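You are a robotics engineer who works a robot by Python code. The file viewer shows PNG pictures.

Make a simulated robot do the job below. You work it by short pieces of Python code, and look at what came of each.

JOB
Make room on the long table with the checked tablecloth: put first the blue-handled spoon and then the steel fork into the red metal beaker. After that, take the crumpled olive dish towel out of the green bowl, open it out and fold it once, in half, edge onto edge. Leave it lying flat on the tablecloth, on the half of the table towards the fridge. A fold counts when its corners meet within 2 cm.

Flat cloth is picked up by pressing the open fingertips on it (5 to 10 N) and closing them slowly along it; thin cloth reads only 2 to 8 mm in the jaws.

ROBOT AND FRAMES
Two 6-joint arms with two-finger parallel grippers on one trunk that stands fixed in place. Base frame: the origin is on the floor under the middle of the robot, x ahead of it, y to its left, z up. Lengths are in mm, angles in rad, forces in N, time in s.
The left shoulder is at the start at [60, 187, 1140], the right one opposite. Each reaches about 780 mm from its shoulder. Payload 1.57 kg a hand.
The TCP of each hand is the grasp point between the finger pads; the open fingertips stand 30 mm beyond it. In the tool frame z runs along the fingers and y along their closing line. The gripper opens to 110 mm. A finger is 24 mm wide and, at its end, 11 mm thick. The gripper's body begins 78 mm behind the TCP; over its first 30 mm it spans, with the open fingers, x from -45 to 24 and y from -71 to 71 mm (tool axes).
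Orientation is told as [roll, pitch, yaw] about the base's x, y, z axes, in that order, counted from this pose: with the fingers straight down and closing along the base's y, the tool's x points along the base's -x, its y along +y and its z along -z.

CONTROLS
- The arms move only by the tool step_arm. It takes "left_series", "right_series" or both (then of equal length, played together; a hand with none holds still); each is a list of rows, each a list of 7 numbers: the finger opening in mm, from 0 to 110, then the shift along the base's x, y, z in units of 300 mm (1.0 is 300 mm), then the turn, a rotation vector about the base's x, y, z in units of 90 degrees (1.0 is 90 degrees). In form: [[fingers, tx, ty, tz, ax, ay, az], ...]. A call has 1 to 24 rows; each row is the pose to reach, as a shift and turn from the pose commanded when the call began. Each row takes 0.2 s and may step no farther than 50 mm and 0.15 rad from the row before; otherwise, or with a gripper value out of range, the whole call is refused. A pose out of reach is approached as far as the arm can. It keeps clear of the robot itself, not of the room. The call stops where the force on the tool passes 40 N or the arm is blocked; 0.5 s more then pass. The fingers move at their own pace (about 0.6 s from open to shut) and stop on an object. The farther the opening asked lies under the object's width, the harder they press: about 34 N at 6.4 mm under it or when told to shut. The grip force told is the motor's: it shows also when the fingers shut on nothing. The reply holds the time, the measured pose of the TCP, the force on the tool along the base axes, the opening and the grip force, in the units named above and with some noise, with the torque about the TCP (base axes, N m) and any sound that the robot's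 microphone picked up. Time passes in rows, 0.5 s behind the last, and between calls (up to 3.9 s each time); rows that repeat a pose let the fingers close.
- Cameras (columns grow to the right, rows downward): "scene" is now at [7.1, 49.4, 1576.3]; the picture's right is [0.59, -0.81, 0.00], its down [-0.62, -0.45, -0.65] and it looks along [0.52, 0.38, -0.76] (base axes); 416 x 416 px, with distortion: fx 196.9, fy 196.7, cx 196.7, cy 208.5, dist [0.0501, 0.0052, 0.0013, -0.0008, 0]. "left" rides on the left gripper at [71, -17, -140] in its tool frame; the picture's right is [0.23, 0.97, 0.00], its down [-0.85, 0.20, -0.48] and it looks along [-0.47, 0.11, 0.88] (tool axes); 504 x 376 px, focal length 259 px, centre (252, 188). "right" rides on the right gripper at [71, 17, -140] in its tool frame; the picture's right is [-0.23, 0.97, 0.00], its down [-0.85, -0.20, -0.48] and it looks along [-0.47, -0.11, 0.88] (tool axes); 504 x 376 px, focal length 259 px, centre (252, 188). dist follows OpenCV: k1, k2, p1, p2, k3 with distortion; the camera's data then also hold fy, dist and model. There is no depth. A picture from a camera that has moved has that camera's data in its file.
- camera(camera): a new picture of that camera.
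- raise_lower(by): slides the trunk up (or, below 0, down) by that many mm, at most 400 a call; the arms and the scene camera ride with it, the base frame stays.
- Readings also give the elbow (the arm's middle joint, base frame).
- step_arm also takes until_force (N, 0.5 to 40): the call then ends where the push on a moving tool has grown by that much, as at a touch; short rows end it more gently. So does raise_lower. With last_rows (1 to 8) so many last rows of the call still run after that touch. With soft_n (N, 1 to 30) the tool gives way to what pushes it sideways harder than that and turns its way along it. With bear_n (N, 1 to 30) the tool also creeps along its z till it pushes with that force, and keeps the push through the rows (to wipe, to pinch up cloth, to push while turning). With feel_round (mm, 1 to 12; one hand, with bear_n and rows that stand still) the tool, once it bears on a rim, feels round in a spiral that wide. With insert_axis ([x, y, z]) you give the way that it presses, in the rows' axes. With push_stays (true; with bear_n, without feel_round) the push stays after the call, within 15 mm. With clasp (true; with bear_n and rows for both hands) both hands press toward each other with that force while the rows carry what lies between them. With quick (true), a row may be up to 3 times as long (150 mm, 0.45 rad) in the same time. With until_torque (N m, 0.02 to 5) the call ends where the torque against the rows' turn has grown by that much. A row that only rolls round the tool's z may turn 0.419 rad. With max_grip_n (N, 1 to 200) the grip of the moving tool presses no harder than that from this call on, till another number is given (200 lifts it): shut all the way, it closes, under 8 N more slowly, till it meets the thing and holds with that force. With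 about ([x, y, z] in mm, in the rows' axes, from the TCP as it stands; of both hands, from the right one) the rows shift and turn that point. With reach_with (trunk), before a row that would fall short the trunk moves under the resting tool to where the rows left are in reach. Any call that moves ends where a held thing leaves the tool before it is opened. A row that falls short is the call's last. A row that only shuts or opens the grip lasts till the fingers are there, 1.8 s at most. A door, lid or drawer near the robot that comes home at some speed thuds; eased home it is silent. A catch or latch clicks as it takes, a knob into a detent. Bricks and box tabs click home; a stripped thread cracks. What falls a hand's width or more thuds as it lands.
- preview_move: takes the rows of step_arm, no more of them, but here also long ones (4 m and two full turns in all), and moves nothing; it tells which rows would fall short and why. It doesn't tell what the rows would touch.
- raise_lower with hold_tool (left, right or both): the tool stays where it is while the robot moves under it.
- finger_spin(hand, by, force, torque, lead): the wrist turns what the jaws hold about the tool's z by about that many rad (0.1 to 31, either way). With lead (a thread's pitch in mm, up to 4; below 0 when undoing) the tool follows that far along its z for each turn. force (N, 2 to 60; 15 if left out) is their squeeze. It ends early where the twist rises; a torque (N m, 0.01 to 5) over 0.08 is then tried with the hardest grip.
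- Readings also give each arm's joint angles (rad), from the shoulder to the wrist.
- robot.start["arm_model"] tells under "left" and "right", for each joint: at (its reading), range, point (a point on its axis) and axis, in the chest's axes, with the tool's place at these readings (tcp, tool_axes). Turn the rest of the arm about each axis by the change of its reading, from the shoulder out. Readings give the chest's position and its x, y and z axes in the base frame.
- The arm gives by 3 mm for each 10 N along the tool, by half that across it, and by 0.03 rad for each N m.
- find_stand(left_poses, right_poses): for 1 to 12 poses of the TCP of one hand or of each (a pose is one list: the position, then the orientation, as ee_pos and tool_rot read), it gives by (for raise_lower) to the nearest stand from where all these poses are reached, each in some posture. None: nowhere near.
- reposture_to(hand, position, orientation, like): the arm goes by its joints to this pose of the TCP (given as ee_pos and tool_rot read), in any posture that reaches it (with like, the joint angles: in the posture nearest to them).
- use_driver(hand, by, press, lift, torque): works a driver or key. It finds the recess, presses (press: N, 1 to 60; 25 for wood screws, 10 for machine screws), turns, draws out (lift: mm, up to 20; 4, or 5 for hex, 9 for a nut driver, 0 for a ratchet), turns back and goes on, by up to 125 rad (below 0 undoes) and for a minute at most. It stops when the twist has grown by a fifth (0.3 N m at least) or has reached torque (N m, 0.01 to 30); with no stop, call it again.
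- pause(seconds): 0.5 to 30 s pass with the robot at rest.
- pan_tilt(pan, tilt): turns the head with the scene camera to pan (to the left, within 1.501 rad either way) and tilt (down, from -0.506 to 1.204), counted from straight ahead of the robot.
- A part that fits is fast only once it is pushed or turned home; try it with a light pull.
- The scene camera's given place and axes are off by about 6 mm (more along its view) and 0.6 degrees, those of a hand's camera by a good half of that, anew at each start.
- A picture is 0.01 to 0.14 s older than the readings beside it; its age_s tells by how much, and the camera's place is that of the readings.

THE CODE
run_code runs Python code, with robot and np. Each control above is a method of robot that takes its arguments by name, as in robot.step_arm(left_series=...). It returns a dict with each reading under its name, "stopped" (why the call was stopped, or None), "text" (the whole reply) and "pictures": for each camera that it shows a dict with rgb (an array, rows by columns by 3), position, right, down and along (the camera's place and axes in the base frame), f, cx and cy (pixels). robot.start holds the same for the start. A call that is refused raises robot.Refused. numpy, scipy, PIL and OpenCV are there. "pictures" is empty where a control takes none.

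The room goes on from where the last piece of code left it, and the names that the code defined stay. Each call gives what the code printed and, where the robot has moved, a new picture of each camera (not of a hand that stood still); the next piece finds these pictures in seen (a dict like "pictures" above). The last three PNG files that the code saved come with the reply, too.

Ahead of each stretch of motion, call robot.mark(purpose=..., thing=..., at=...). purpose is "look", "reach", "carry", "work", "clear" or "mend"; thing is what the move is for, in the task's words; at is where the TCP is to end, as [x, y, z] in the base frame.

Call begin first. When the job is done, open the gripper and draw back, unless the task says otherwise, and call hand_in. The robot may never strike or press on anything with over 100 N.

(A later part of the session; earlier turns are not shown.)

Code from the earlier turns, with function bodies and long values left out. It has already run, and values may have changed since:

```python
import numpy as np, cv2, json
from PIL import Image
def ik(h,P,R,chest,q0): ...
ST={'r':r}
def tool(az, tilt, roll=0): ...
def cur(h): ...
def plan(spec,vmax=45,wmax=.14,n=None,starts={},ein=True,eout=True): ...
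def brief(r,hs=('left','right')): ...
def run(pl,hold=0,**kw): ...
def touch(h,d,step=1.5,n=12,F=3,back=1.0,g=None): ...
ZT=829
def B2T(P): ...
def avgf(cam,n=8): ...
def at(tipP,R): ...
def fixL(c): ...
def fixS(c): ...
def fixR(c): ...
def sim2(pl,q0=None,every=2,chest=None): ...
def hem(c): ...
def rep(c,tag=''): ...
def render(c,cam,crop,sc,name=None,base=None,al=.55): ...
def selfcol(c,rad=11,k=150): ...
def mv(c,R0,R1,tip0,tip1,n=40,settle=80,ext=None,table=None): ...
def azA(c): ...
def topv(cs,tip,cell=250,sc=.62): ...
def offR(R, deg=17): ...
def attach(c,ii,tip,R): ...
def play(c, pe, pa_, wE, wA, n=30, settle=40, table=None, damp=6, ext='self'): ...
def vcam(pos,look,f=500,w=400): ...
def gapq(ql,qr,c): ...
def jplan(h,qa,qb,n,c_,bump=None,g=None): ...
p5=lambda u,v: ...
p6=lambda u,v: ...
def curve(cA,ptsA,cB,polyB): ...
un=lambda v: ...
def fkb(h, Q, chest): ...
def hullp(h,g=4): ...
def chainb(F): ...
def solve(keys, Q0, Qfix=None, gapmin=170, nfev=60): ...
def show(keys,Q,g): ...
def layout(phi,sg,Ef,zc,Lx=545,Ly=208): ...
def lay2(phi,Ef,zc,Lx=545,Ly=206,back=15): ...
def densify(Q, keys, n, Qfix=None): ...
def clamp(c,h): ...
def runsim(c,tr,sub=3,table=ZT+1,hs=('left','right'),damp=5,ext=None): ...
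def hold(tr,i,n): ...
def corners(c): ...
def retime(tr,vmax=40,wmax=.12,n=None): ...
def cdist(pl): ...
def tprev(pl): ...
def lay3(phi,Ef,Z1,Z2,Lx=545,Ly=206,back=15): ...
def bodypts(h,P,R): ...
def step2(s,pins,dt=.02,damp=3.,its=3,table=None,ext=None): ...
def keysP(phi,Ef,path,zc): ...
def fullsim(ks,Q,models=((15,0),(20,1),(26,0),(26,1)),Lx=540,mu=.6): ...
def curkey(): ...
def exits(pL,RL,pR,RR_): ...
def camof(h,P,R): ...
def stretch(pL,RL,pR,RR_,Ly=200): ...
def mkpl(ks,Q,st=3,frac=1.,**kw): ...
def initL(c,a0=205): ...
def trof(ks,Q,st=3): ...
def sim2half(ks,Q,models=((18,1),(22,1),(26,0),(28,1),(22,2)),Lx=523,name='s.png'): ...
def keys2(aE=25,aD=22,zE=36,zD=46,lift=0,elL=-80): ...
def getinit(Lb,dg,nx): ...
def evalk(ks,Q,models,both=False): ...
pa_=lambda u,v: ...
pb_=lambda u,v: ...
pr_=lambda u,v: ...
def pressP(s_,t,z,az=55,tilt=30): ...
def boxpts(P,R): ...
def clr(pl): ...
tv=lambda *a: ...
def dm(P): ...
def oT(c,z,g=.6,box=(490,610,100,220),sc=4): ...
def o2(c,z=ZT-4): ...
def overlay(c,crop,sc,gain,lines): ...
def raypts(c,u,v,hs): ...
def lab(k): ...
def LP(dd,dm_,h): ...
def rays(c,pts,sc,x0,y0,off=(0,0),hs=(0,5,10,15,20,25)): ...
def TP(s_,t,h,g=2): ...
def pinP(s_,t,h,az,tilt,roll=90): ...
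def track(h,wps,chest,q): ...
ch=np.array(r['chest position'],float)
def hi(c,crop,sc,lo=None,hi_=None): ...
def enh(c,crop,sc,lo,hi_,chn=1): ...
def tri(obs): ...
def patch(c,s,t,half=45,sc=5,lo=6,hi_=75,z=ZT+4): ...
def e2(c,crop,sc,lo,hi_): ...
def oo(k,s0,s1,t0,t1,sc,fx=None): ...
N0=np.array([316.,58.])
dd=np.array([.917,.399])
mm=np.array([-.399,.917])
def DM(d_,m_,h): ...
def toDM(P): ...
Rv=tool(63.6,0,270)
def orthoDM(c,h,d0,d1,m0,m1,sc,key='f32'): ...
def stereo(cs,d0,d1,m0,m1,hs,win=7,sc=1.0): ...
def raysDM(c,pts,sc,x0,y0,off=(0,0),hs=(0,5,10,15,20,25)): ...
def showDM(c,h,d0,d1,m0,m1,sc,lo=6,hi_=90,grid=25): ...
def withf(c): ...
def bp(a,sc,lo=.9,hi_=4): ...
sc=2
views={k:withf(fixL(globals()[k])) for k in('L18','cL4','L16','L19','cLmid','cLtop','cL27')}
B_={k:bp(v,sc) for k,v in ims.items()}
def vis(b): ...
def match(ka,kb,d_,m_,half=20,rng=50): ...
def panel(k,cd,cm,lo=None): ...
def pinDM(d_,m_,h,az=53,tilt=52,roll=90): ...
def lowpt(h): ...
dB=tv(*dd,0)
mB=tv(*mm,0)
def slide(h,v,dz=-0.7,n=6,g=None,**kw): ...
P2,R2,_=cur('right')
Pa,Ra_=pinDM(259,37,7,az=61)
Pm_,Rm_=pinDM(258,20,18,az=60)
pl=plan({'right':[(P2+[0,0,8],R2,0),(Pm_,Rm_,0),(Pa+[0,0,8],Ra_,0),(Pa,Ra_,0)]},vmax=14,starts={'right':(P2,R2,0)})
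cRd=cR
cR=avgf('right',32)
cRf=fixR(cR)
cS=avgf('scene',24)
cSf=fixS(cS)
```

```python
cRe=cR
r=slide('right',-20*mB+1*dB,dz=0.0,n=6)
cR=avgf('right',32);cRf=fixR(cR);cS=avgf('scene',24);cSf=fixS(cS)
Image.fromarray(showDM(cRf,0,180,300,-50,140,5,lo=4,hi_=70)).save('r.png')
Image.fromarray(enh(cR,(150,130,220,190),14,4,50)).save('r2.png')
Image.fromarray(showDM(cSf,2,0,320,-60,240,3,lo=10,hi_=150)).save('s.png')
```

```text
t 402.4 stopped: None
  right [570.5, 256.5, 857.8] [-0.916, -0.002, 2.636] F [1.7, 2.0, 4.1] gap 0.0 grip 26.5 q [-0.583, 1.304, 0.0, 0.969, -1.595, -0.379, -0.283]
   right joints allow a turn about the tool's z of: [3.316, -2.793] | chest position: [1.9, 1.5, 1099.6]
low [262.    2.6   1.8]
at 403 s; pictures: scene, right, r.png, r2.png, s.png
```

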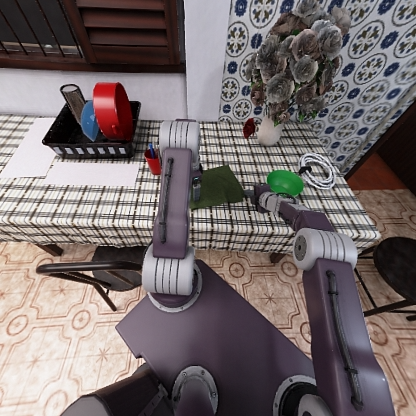

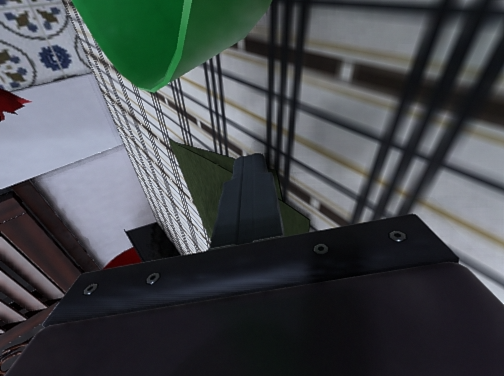

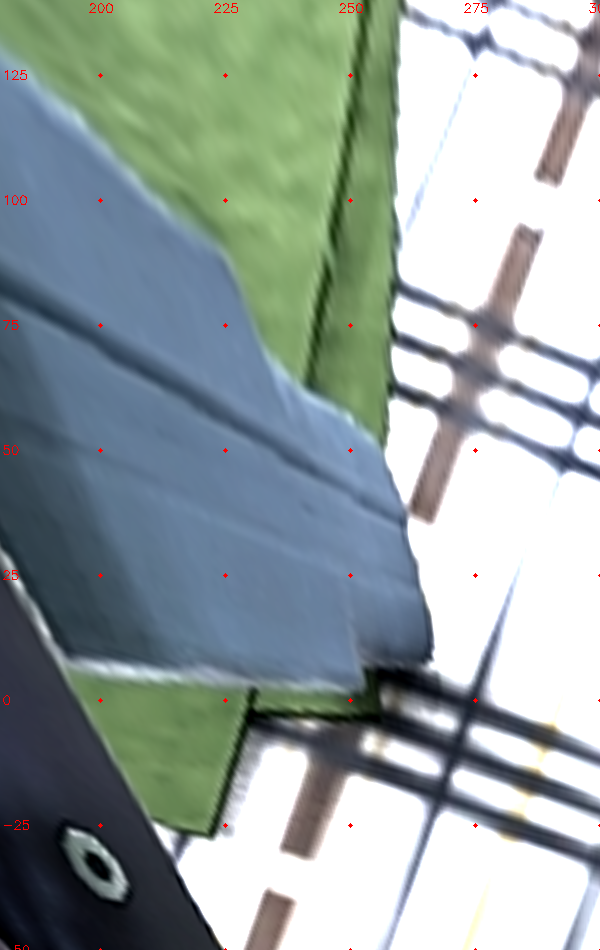

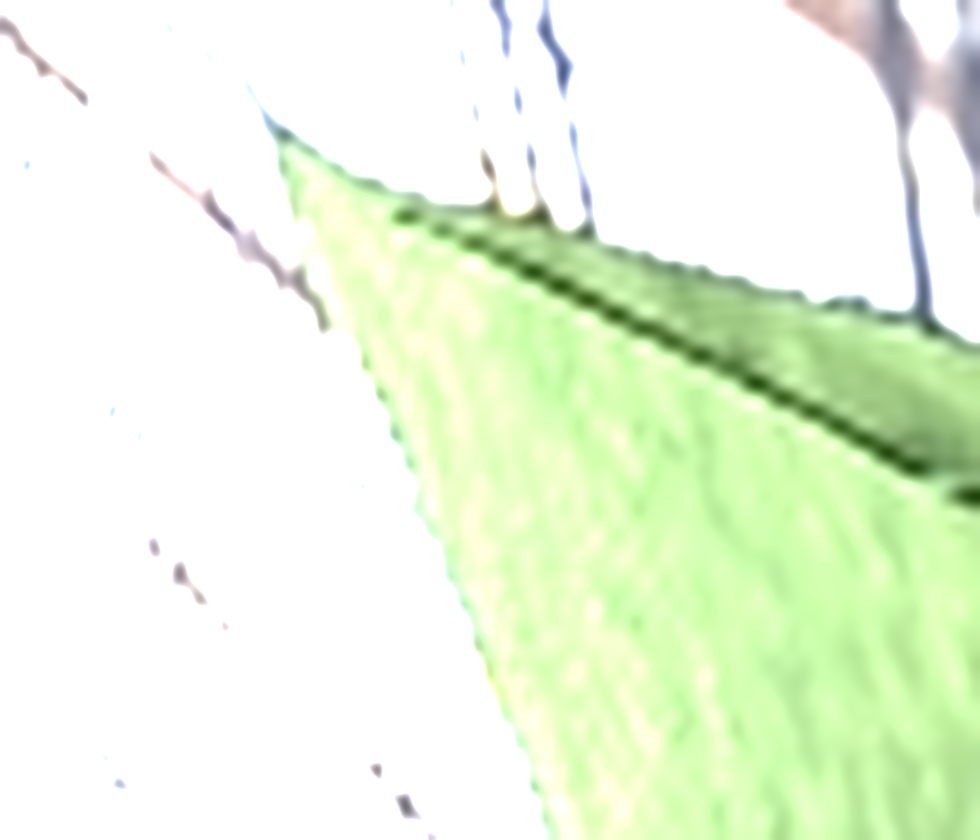

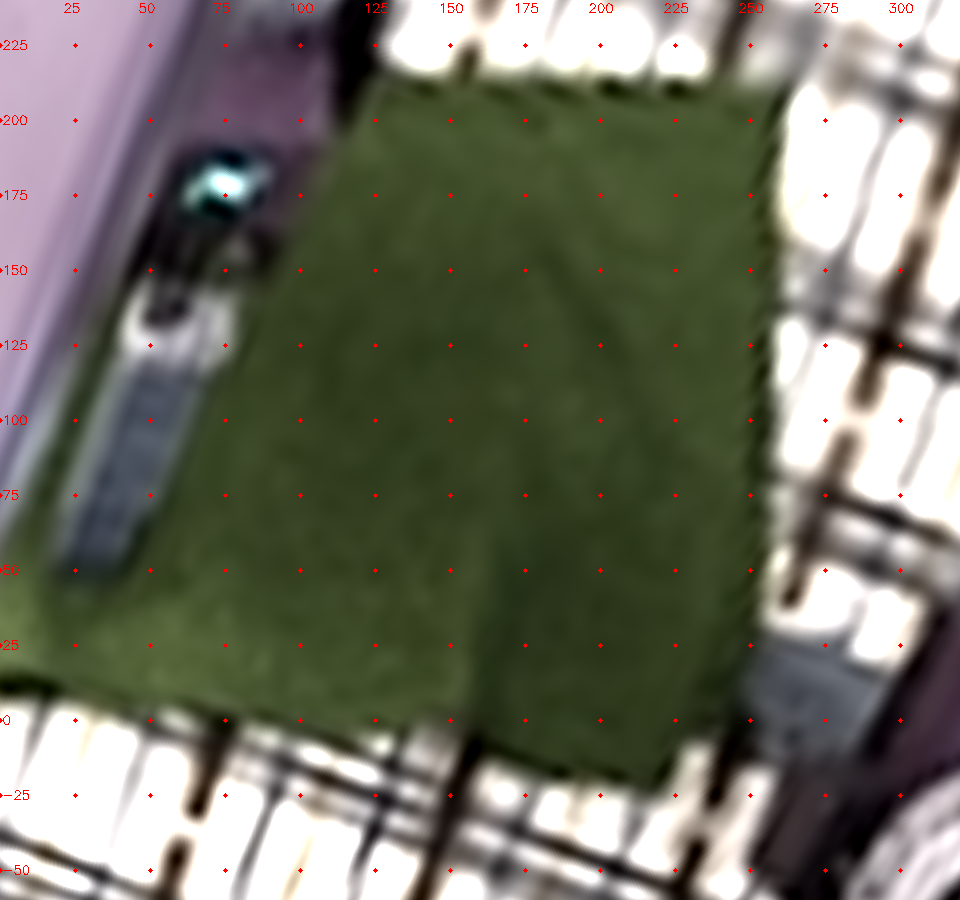

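```python
raysDM(cRf,dict(C=(275,125),Dend=(395,213),u1=(600,303),u2=(915,465),l1=(600,240),l2=(950,335)),14,150,130,off=(3,-2),hs=(0,2,4,6,10))
Image.fromarray(showDM(cRf,0,170,300,-40,240,3.6,lo=4,hi_=60)).save('r.png')
cL=avgf('left',8);Image.fromarray(enh(cL,(40,0,460,260),2.4,8,80)).save('l0.png')
r=ST['r'];print(r['left_wrist_force'],r['left_ee_pos'])
```

```text
C [(264, 219), (265, 212), (267, 205), (268, 199), (270, 185)]
Dend [(257, 194), (259, 187), (260, 181), (261, 175), (264, 162)]
u1 [(253, 150), (254, 145), (256, 139), (257, 134), (260, 122)]
u2 [(246, 99), (247, 94), (249, 90), (250, 85), (253, 76)]
l1 [(259, 145), (260, 139), (262, 134), (263, 128), (266, 118)]
l2 [(258, 85), (259, 81), (260, 77), (262, 73), (264, 64)]
[0.3, 0.4, 0.7] [414.9, 466.5, 863.0]
at 403 s; pictures: r.png, l0.png
```

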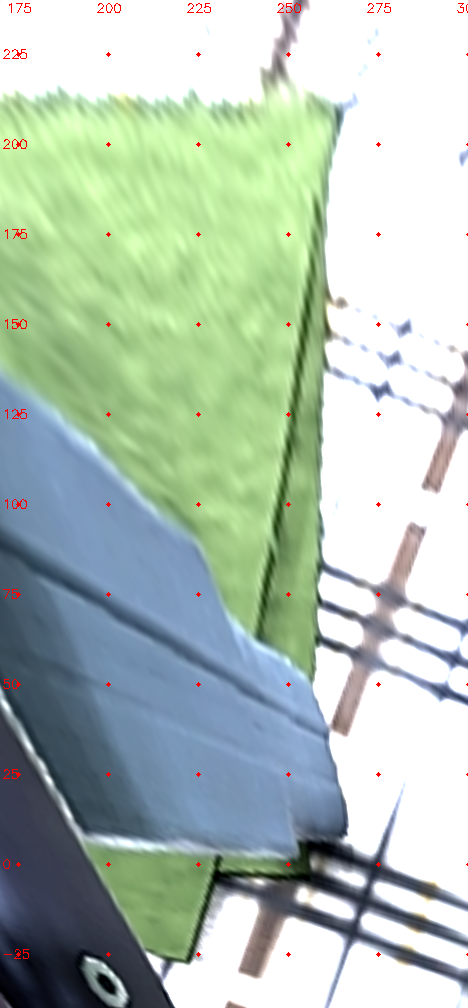

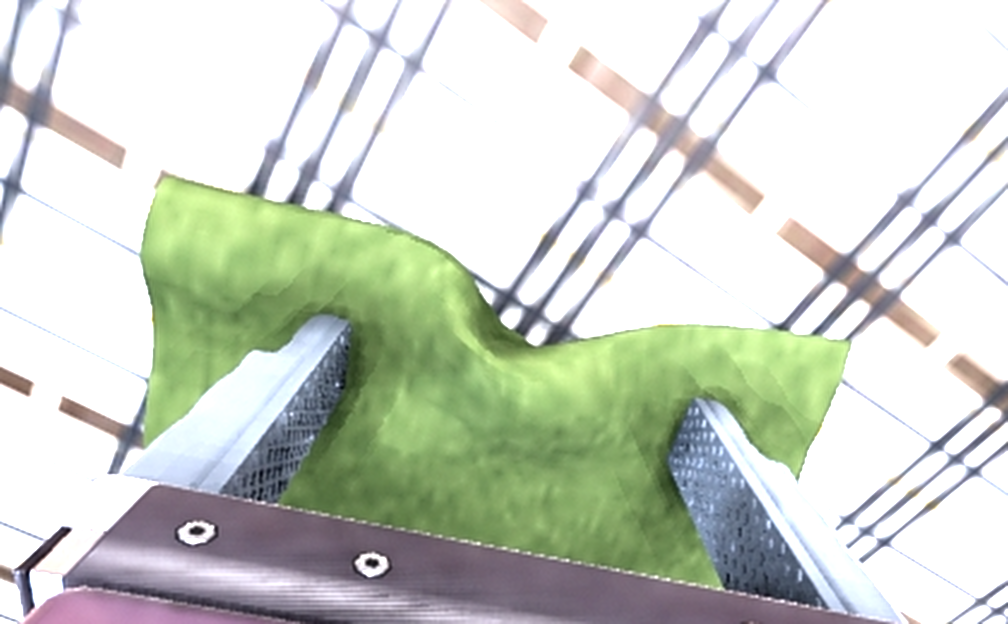

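```python
P1,R1,_=cur('left')
Rs=tool(60,33,180);Rh=tool(62,12,240)
wps=[(P1+[0,0,22],Rv,100),(at(DM(100,125,62),Rh),Rh,50),(at(DM(200,165,52),Rs),Rs,0)]
pl=plan({'left':wps},vmax=35,wmax=.14,starts={'left':(P1,R1,104)})
print(len(pl['left'][0]),tprev(pl));q=sim2(pl,every=3)
for d_,m_ in((246,176),(254,200)):
    p=N0+d_*dd+m_*mm;P,R=pressP(p[0],p[1],ZT+3,60,33);print(ik('left',P,R,ch,q['left']))
```

```text
16 every row is in reach
0 L [301. 165. 833.] [ 0.67  0.89  1.43  0.    0.81 -1.14] 0 | R [554. 171. 841.] [-0.58  1.3   0.97 -1.6  -0.38 -0.28] 0 | sep 253 gap 287
3 L [313. 176. 877.] [ 0.62  0.79  1.45 -0.06  0.84 -1.24] 0 | R [554. 171. 841.] [-0.58  1.3   0.97 -1.6  -0.38 -0.28] 0 | sep 243 gap 280
6 L [360. 215. 891.] [ 0.48  0.81  1.37 -0.18  0.79 -1.42] 0 | R [554. 171. 841.] [-0.58  1.3   0.97 -1.6  -0.38 -0.28] 0 | sep 204 gap 245
9 L [391. 244. 891.] [ 0.38  0.88  1.27 -0.37  0.78 -1.57] 0 | R [554. 171. 841.] [-0.58  1.3   0.97 -1.6  -0.38 -0.28] 0 | sep 186 gap 222
12 L [418. 272. 888.] [ 0.3   0.94  1.23 -0.56  0.71 -1.74] 0 | R [554. 171. 841.] [-0.58  1.3   0.97 -1.6  -0.38 -0.28] 0 | sep 175 gap 205
15 L [434. 289. 881.] [ 0.27  0.97  1.24 -0.71  0.62 -1.84] 0 | R [554. 171. 841.] [-0.58  1.3   0.97 -1.6  -0.38 -0.28] 0 | sep 173 gap 194
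(array([ 0.24333311,  1.29827037,  0.        ,  0.71645036, -0.58097129,  0.79412589, -1.9938548 ]), 1.3632387282180981e-08)
(array([ 0.26877222,  1.51763997,  0.        ,  0.24917644, -0.47327159,  0.97938931, -2.17923378]), 4.808481310444442)
at 403 s; pictures: scene
```

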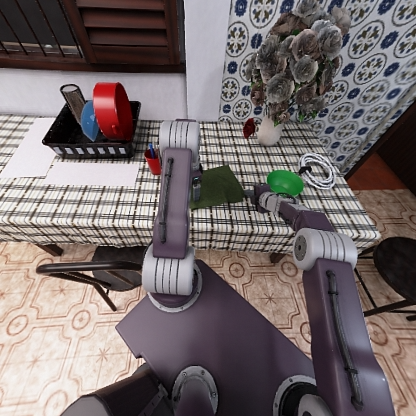

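```python
Rs=tool(58,43,180);Rh=tool(62,16,240)
for d_,m_ in((246,176),(254,202)):
    p=N0+d_*dd+m_*mm;P,R=pressP(p[0],p[1],ZT+3,58,43);print(ik('left',P,R,ch,q['left']))
wps=[(P1+[0,0,22],Rv,100),(at(DM(100,125,62),Rh),Rh,50),(at(DM(205,172,52),Rs),Rs,0)]
pl=plan({'left':wps},vmax=35,wmax=.14,starts={'left':(P1,R1,104)})
txt=tprev(pl);print(txt);assert 'every' in txt
robot.mark(purpose='reach',thing='upper far corner of the dish towel',at=P.tolist())
r=run(pl)
cL=avgf('left',24);cLf=fixL(cL);cR=avgf('right',16);cRf=fixR(cR);cLfar=cL
Image.fromarray(showDM(cLf,1,-30,310,60,250,3.2,lo=8,hi_=85)).save('l.png')
Image.fromarray(showDM(cRf,0,170,300,-40,240,3.6,lo=4,hi_=60)).save('r.png')
print(toDM(cL['position']))
```

```text
(array([ 0.19574942,  1.20180871,  0.        ,  1.0510976 , -1.06549041,  0.60317743, -1.50040098]), 4.315331900336717e-08)
(array([ 0.22611115,  1.31235108,  0.        ,  0.80202591, -0.90571307,  0.65927938, -1.71960056]), 1.7131832978615845e-10)
every row is in reach
t 406.4 stopped: None
  left [592.2, 432.5, 901.9] [0.004, 0.748, -2.124] F [-0.1, 0.9, -0.3] gap 0.0 grip 25.2 q [0.229, 0.962, 0.0, 1.396, -1.227, 0.534, -1.333]
   left joints allow a turn about the tool's z of: [1.571, -4.363] | chest position: [1.8, 0.6, 1099.2]
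[183.6205175 110.5459425 225.6      ]
at 406 s; pictures: scene, left, l.png, r.png
```

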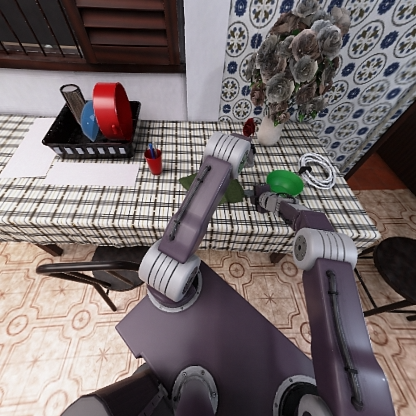

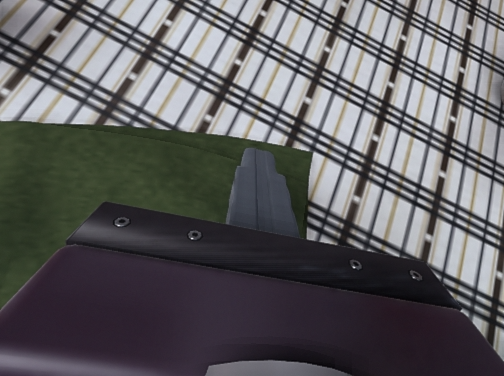

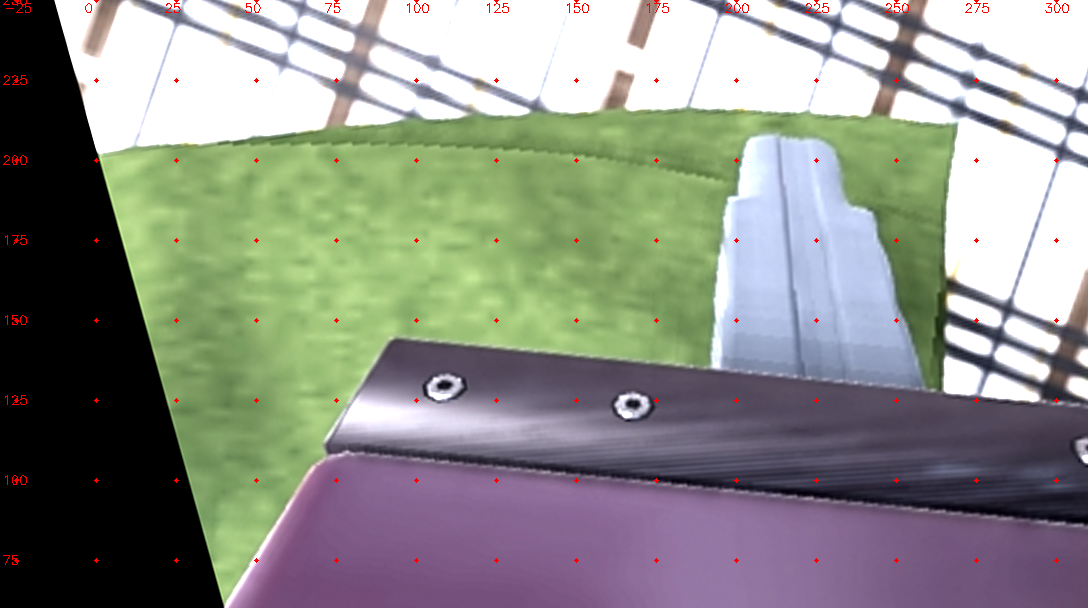

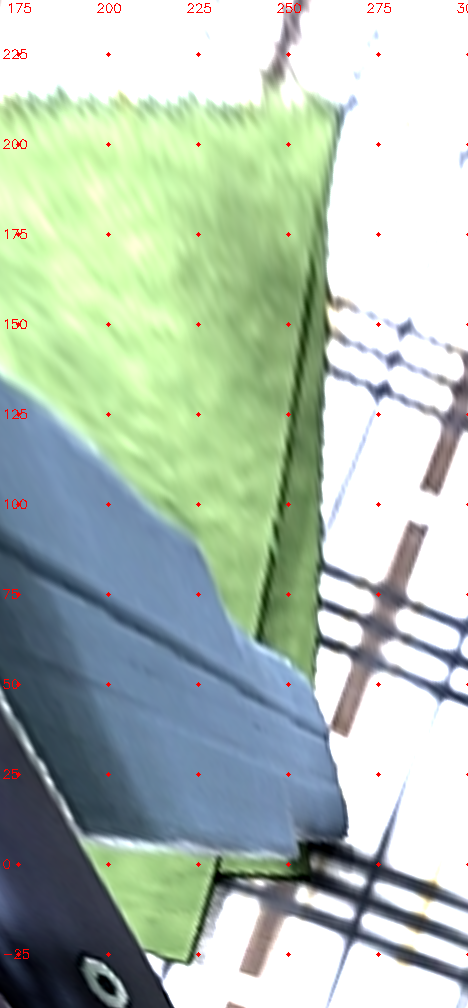

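```python
def pressDM(d_,m_,h,az=58,tilt=43):
    p=N0+d_*dd+m_*mm;return pressP(p[0],p[1],ZT+h,az,tilt)
P1,R1,_=cur('left')
Pa,Ra_=pressDM(249,172,10)
pl=plan({'left':[(Pa+[0,0,14]-4*dB,Ra_,0),(Pa,Ra_,0)]},vmax=18,starts={'left':(P1,R1,0)})
r=run(pl)
r=touch('left',[0,0,-1],step=1.0,n=14,F=2.2);print(lowpt('left'))
cLa=avgf('left',6)
robot.mark(purpose='work',thing='upper far corner of the dish towel',at=(cur('left')[0]+27*mB+2*dB).tolist())
r=slide('left',14*mB+1*dB,dz=-.5,n=4)
cL=avgf('left',12);cLf=fixL(cL);cR=avgf('right',12);cRf=fixR(cR)
Image.fromarray(np.vstack([showDM(fixL(cLa),1,100,310,130,240,4,lo=8,hi_=85),showDM(cLf,1,100,310,130,240,4,lo=8,hi_=85)])).save('l.png')
Image.fromarray(showDM(cRf,0,170,300,-40,240,3.6,lo=4,hi_=60)).save('r.png');print(r['right_wrist_force'])
```

```text
t 408.0 stopped: None
  left [638.1, 417.6, 868.4] [0.005, 0.755, -2.128] F [0.9, 0.4, -0.5] gap 0.0 grip 25.1 q [0.18, 1.178, 0.0, 1.066, -1.066, 0.614, -1.492]
   left joints allow a turn about the tool's z of: [1.396, -4.538] | chest position: [2.0, 0.6, 1099.2]
t 410.5 stopped: stopped in row 10 (left hand): the force on the tool changed by as much as was asked; the commanded pose now lies on the row's line, as far along as the tool got
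  left [637.4, 419.0, 862.8] [0.005, 0.755, -2.128] F [0.3, -0.5, 0.3] gap 0.0 grip 25.2 q [0.182, 1.196, 0.0, 1.056, -1.075, 0.609, -1.482]
   left joints allow a turn about the tool's z of: [1.396, -4.538] | chest position: [1.9, 0.4, 1099.2] | stopped in row 10 (left hand): the force on the tool changed by as much as was asked; the commanded pose now lies on the row's line, as far along as the tool got
[250.3 172.6   3.7]
t 411.7 stopped: None
  left [643.9, 429.8, 861.7] [0.005, 0.752, -2.129] F [-1.1, -0.7, 2.3] gap 0.0 grip 24.5 q [0.204, 1.236, 0.0, 0.965, -1.011, 0.618, -1.576]
   left joints allow a turn about the tool's z of: [1.396, -4.538] | chest position: [2.1, 0.3, 1099.2]
low [251.3 185.1   2.6]
[0.7, 0.3, 1.0]
at 412 s; pictures: scene, left, l.png, r.png
```

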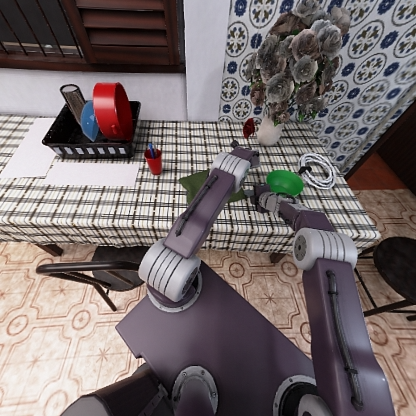

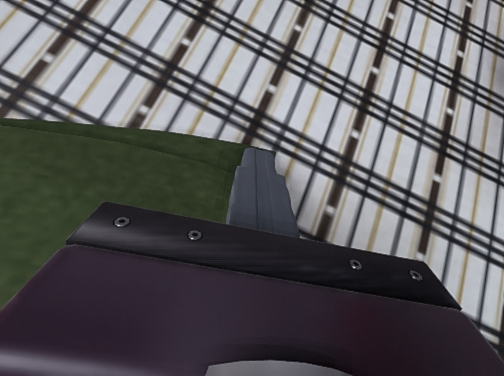

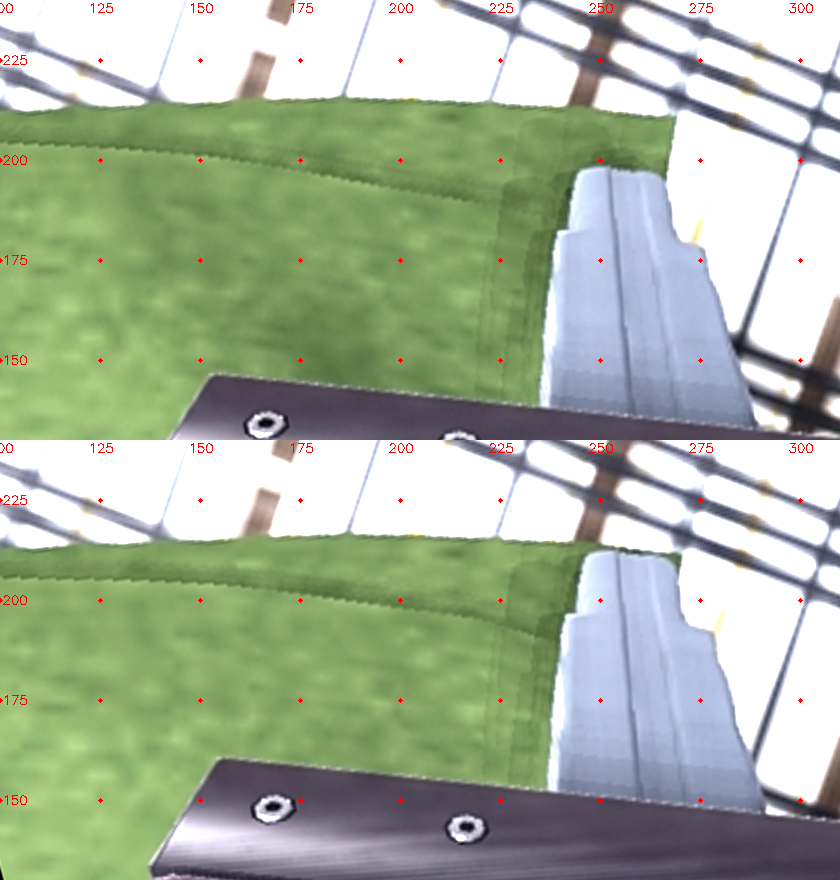

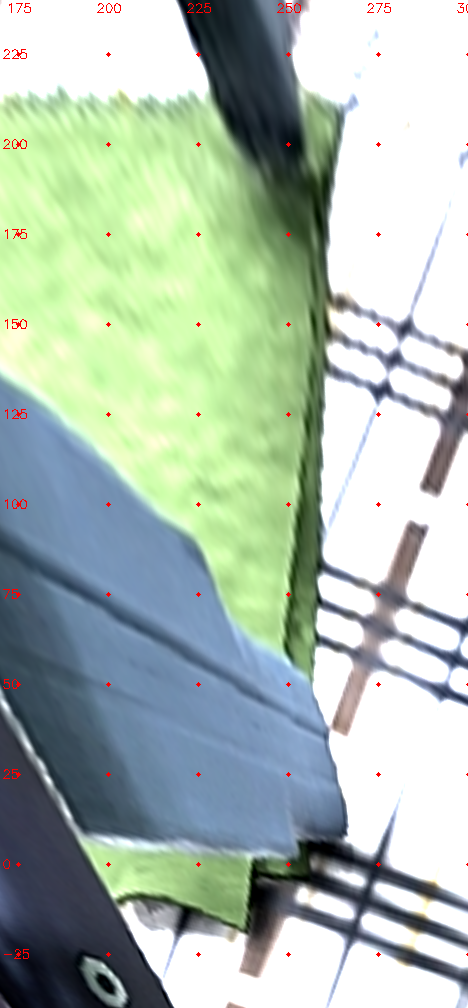

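```python
cR=avgf('right',32);cRf=fixR(cR);cL=avgf('left',24);cLf=fixL(cL)
Image.fromarray(enh(cR,(145,120,245,200),10,4,50)).save('r2.png')
Image.fromarray(enh(cR,(250,140,350,240),9,4,60)).save('r3.png')
Image.fromarray(enh(cL,(150,120,310,220),6,12,50)).save('l.png')
views['cLa']=withf(fixL(cLa));views['cLb']=cLf;views['cLfar']=fixL(cLfar)
for k in('cLa','cLb','cLfar'): B_[k]=bp(orthoDM(views[k],2,-20,320,-30,260,sc),sc)
for p in((215,170),(190,172),(150,178),(110,180)): print(p,match('cLa','cLb',*p,half=11,rng=20))
for p in((170,160),(130,165),(60,170)): print(p,match('cLfar','cL4',*p,half=14,rng=50))
```

```text
(215, 170) (0.96, 2, (216.5, 176.0))
(190, 172) (0.97, 4, (192.0, 176.5))
(150, 178) (0.96, 4, (152.5, 180.0))
(110, 180) (0.95, -2, (111.0, 181.0))
(170, 160) (0.91, 2, (180.0, 156.5))
(130, 165) (0.72, 0, (139.5, 157.5))
(60, 170) (1.0, 8, (10.0, 208.0))
at 412 s; pictures: r2.png, r3.png, l.png
```

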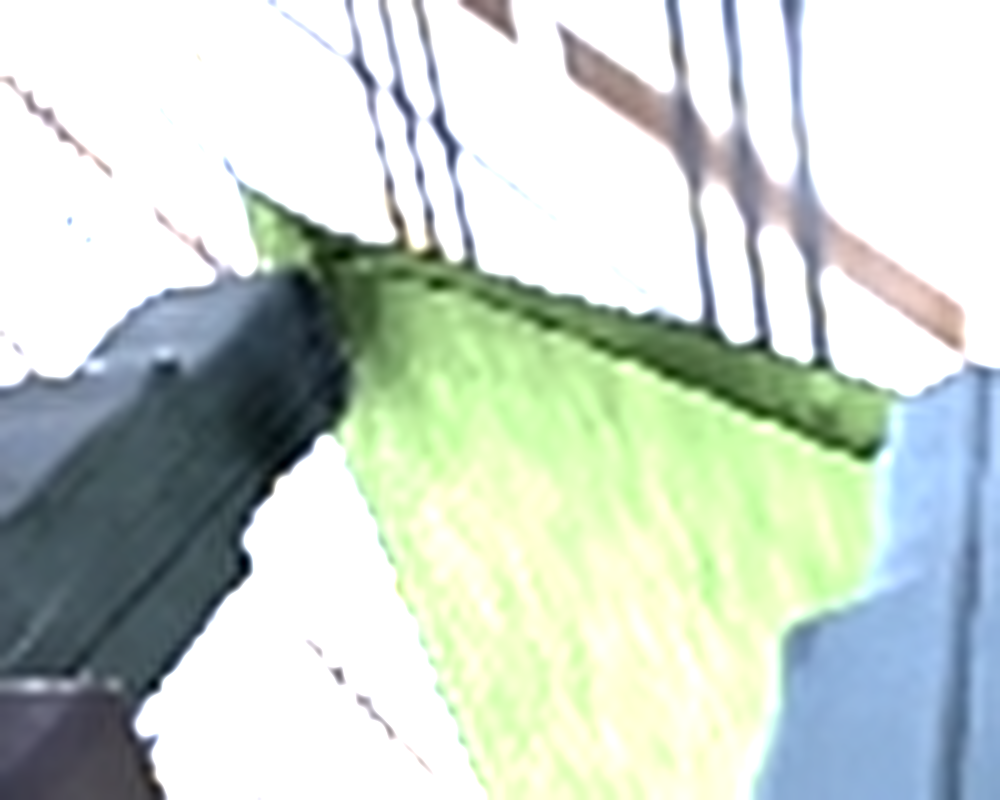

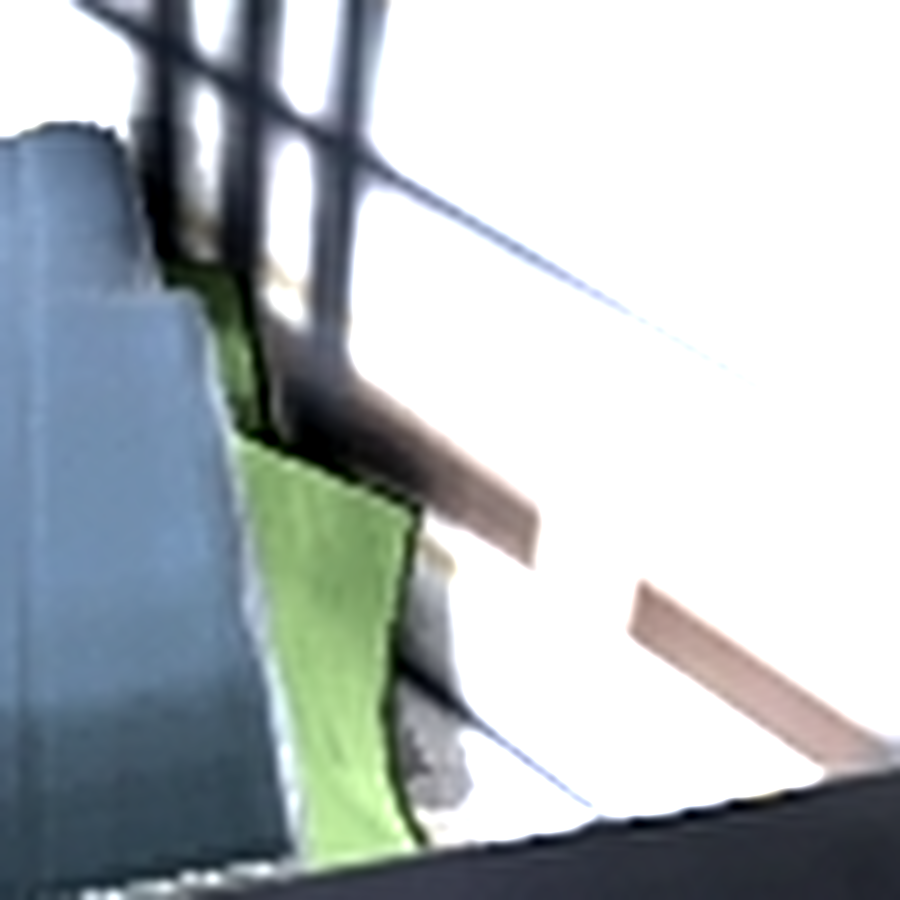

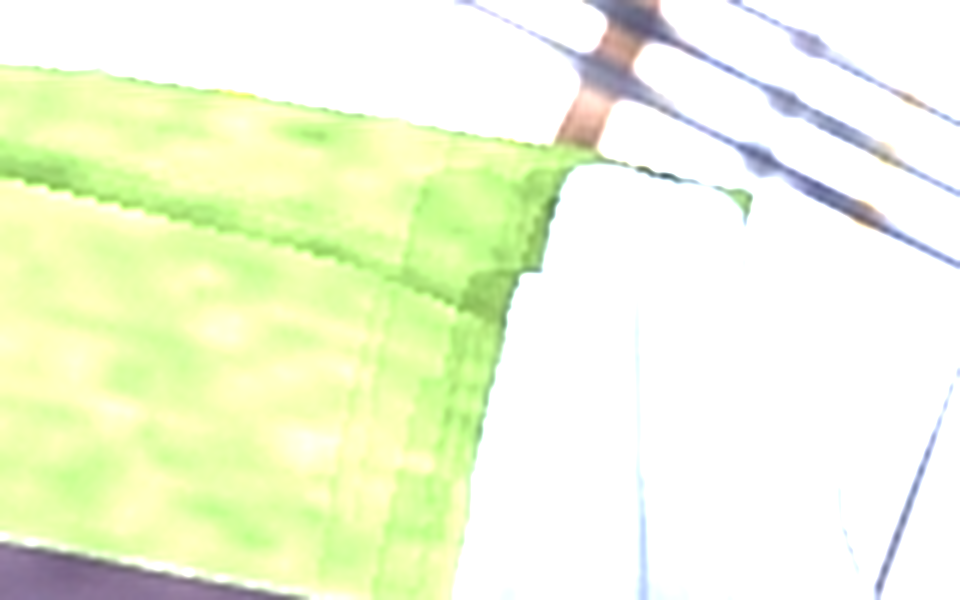

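```python
r=slide('left',12*mB+1*dB,dz=-.5,n=4)
cL=avgf('left',12);cLf=fixL(cL);cR=avgf('right',16);cRf=fixR(cR)
views['cLc']=cLf;B_['cLc']=bp(orthoDM(cLf,2,-20,320,-30,260,sc),sc)
for p in((216,176),(190,176),(150,180)): print(p,match('cLb','cLc',*p,half=11,rng=20))
Image.fromarray(showDM(cLf,1,100,310,130,240,4.5,lo=8,hi_=85)).save('l.png')
Image.fromarray(showDM(cRf,0,170,300,-40,240,3.6,lo=4,hi_=60)).save('r.png');print(r['right_wrist_force'])
```

```text
t 412.7 stopped: None
  left [649.5, 439.6, 862.2] [0.006, 0.756, -2.127] F [-0.2, -1.6, 3.1] gap 0.0 grip 25.0 q [0.22, 1.271, 0.0, 0.89, -0.967, 0.628, -1.644]
   left joints allow a turn about the tool's z of: [1.222, -4.538] | chest position: [1.9, 0.2, 1099.2]
low [252.  196.5   3.1]
(216, 176) (0.92, 4, (216.5, 180.0))
(190, 176) (0.57, 4, (190.5, 178.5))
(150, 180) (0.89, 4, (150.0, 181.5))
[-0.3, -0.2, 0.9]
at 413 s; pictures: scene, left, l.png, r.png
```

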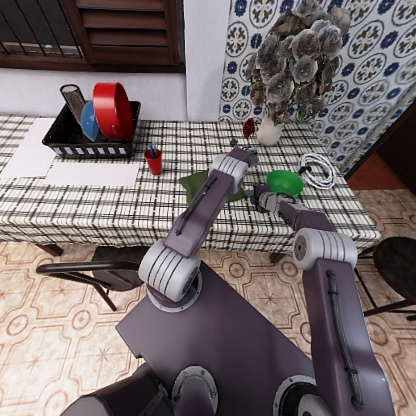

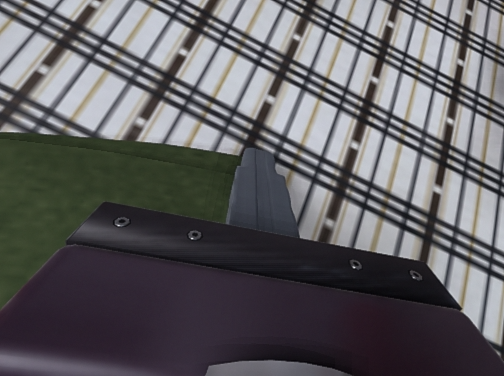

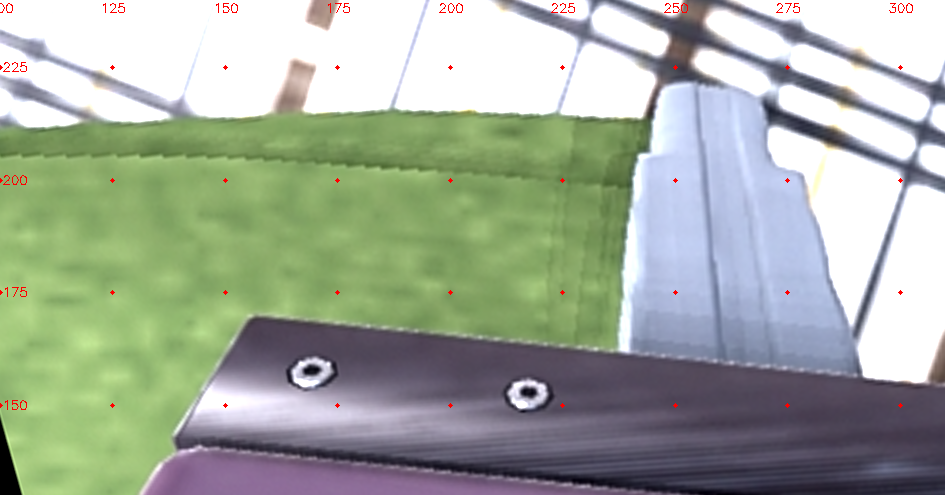

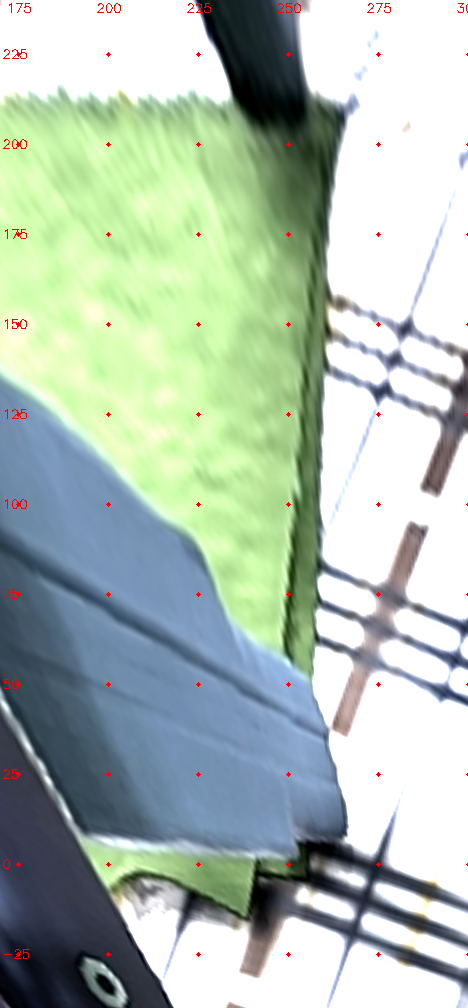

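```python
P1,R1,_=cur('left')
Pa,Ra_=pressDM(248,180,7)
pl=plan({'left':[(P1+[0,0,7]-2*mB,Ra_,0),(Pa+[0,0,4],Ra_,0),(Pa,Ra_,0)]},vmax=9,starts={'left':(P1,R1,0)})
robot.mark(purpose='mend',thing='upper far corner of the dish towel',at=(Pa-[0,0,4]+14*mB).tolist())
r=run(pl)
r=touch('left',[0,0,-1],step=.8,n=12,F=3.5);print(lowpt('left'))
cLa=avgf('left',8);views['cLd']=fixL(cLa);B_['cLd']=bp(orthoDM(views['cLd'],2,-20,320,-30,260,sc),sc)
rows=[[0,*((v*mB+[0,0,-.7])/300),0,0,0] for v in(0,2,6,11,14,15)]
r=robot.step_arm(left_series=[list(map(float,x)) for x in rows]);ST['r']=r;brief(r,['left']);print(lowpt('left'))
cL=avgf('left',12);cLf=fixL(cL);cR=avgf('right',16);cRf=fixR(cR)
views['cLe']=cLf;B_['cLe']=bp(orthoDM(cLf,2,-20,320,-30,260,sc),sc)
for p in((216,180),(190,179),(150,181)): print(p,match('cLd','cLe',*p,half=11,rng=20))
Image.fromarray(np.vstack([showDM(fixL(cLa),1,100,310,140,240,4.5,lo=8,hi_=85),showDM(cLf,1,100,310,140,240,4.5,lo=8,hi_=85)])).save('l.png')
Image.fromarray(showDM(cRf,0,170,300,-40,240,3.6,lo=4,hi_=60)).save('r.png');print(r['right_wrist_force'])
```

```text
t 414.2 stopped: None
  left [638.5, 429.4, 864.0] [-0.01, 0.747, -2.137] F [0.1, -0.3, -0.9] gap 0.0 grip 25.5 q [0.201, 1.21, 0.0, 1.011, -1.025, 0.618, -1.56]
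   left joints allow a turn about the tool's z of: [1.396, -4.538] | chest position: [2.3, 0.6, 1099.2]
t 416.1 stopped: stopped in row 7 (left hand): the force on the tool changed by as much as was asked; the commanded pose now lies on the row's line, as far along as the tool got
  left [639.0, 428.0, 862.6] [-0.012, 0.747, -2.138] F [-0.9, 0.1, 1.4] gap 0.0 grip 24.4 q [0.201, 1.218, 0.0, 1.0, -1.023, 0.62, -1.562]
   left joints allow a turn about the tool's z of: [1.396, -4.538] | chest position: [2.0, 0.4, 1099.2] | stopped in row 7 (left hand): the force on the tool changed by as much as was asked; the commanded pose now lies on the row's line, as far along as the tool got
[247.3 181.2   3.4]
t 417.6 stopped: None
  left [646.5, 438.3, 861.9] [-0.008, 0.745, -2.138] F [-1.6, -1.6, 2.5] gap 0.0 grip 24.6 q [0.22, 1.264, 0.0, 0.899, -0.955, 0.635, -1.66]
   left joints allow a turn about the tool's z of: [1.222, -4.538] | chest position: [2.3, 0.4, 1099.7]
[249.5 193.7   2.7]
(216, 180) (0.96, 4, (218.5, 192.0))
(190, 179) (0.98, 4, (192.5, 188.5))
(150, 181) (0.98, 4, (152.0, 188.0))
[-1.2, 0.5, 0.4]
at 418 s; pictures: scene, left, l.png, r.png
```

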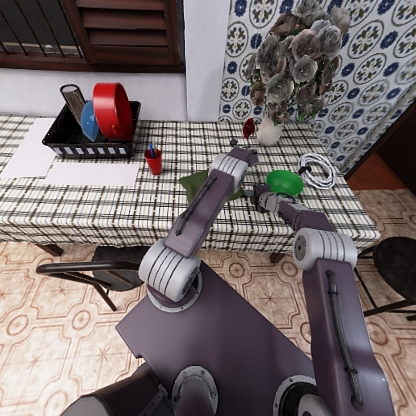

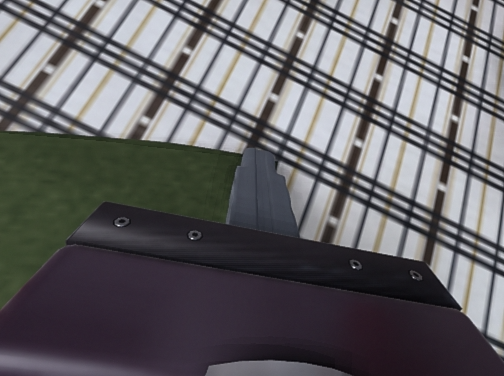

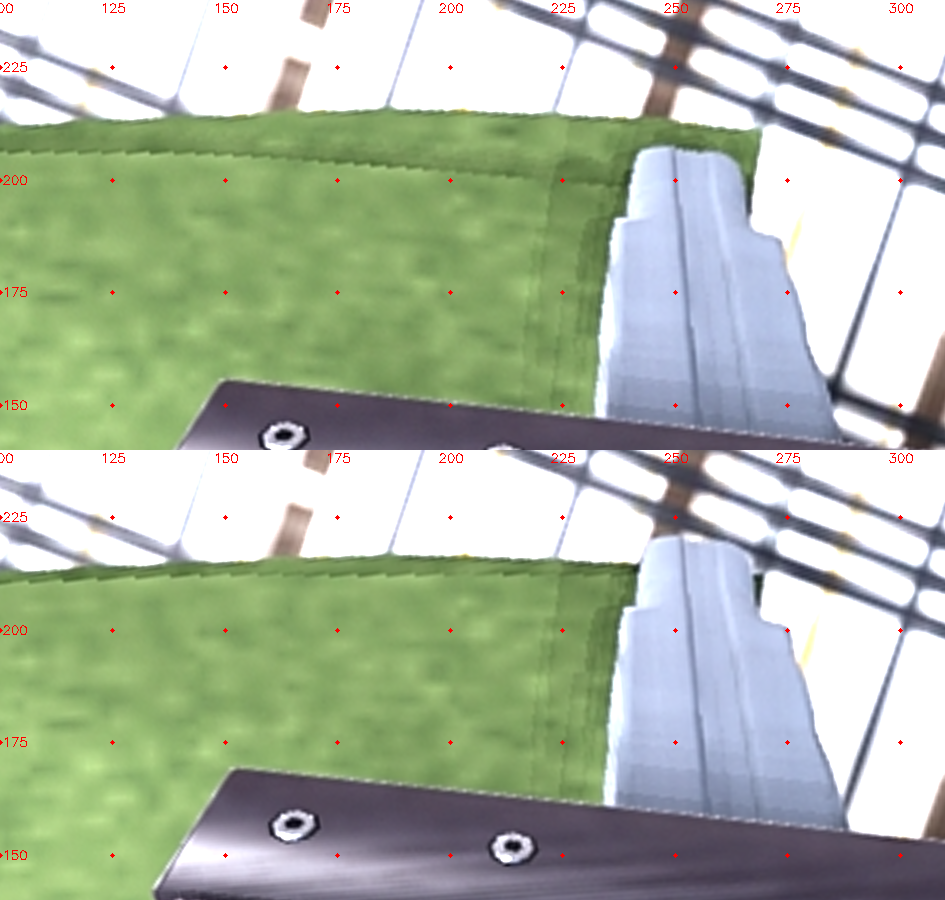

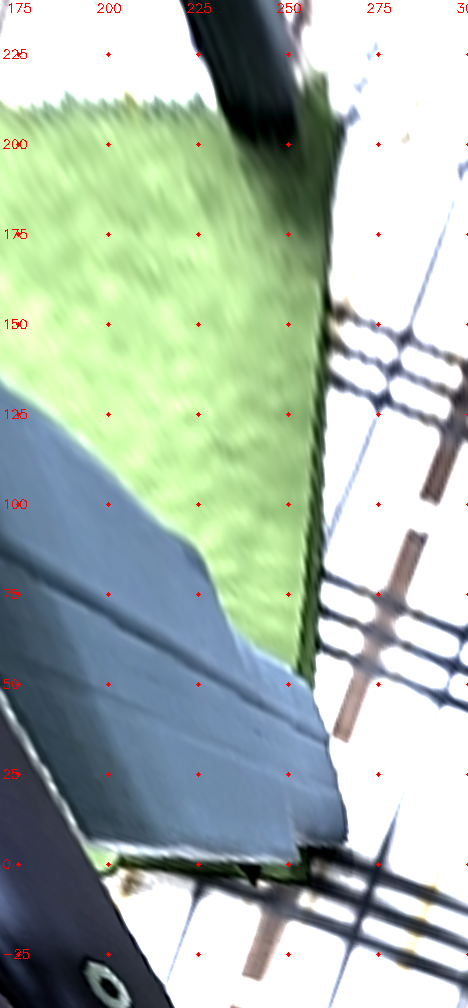

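```python
P2,R2,_=cur('right')
Rr_=tool(56,52,90)
wps=[(P2+[0,0,4]+1*dB,R2,0),(P2+[0,0,10]+9*dB,R2,0),(P2+[0,0,28]+10*dB-14*mB,Rr_,0)]
pl=plan({'right':wps},vmax=10,starts={'right':(P2,R2,0)})
c=camof('right',*wps[-1][:2]);print(B2T(c['position']).round())
robot.mark(purpose='clear',thing='lower near corner of the dish towel',at=wps[-1][0].tolist())
r=run(pl)
cR=avgf('right',24);cRf=fixR(cR);cS=avgf('scene',16);cSf=fixS(cS)
Image.fromarray(enh(cR,(150,110,370,260),4.6,4,60)).save('r2.png')
Image.fromarray(showDM(cRf,0,150,300,-40,240,3.6,lo=4,hi_=60)).save('r.png')
Image.fromarray(showDM(cSf,2,-40,320,-60,240,2.6,lo=10,hi_=150)).save('s.png')
```

```text
[678.  43. 959.]
t 419.7 stopped: None
  right [572.5, 240.6, 885.3] [-0.904, -0.006, 2.55] F [-0.6, 0.2, -0.8] gap 0.0 grip 26.4 q [-0.585, 1.175, 0.0, 1.126, -1.489, -0.312, -0.335]
   right joints allow a turn about the tool's z of: [3.316, -2.618] | chest position: [2.3, 0.4, 1099.7]
at 420 s; pictures: scene, right, r2.png, r.png, s.png
```

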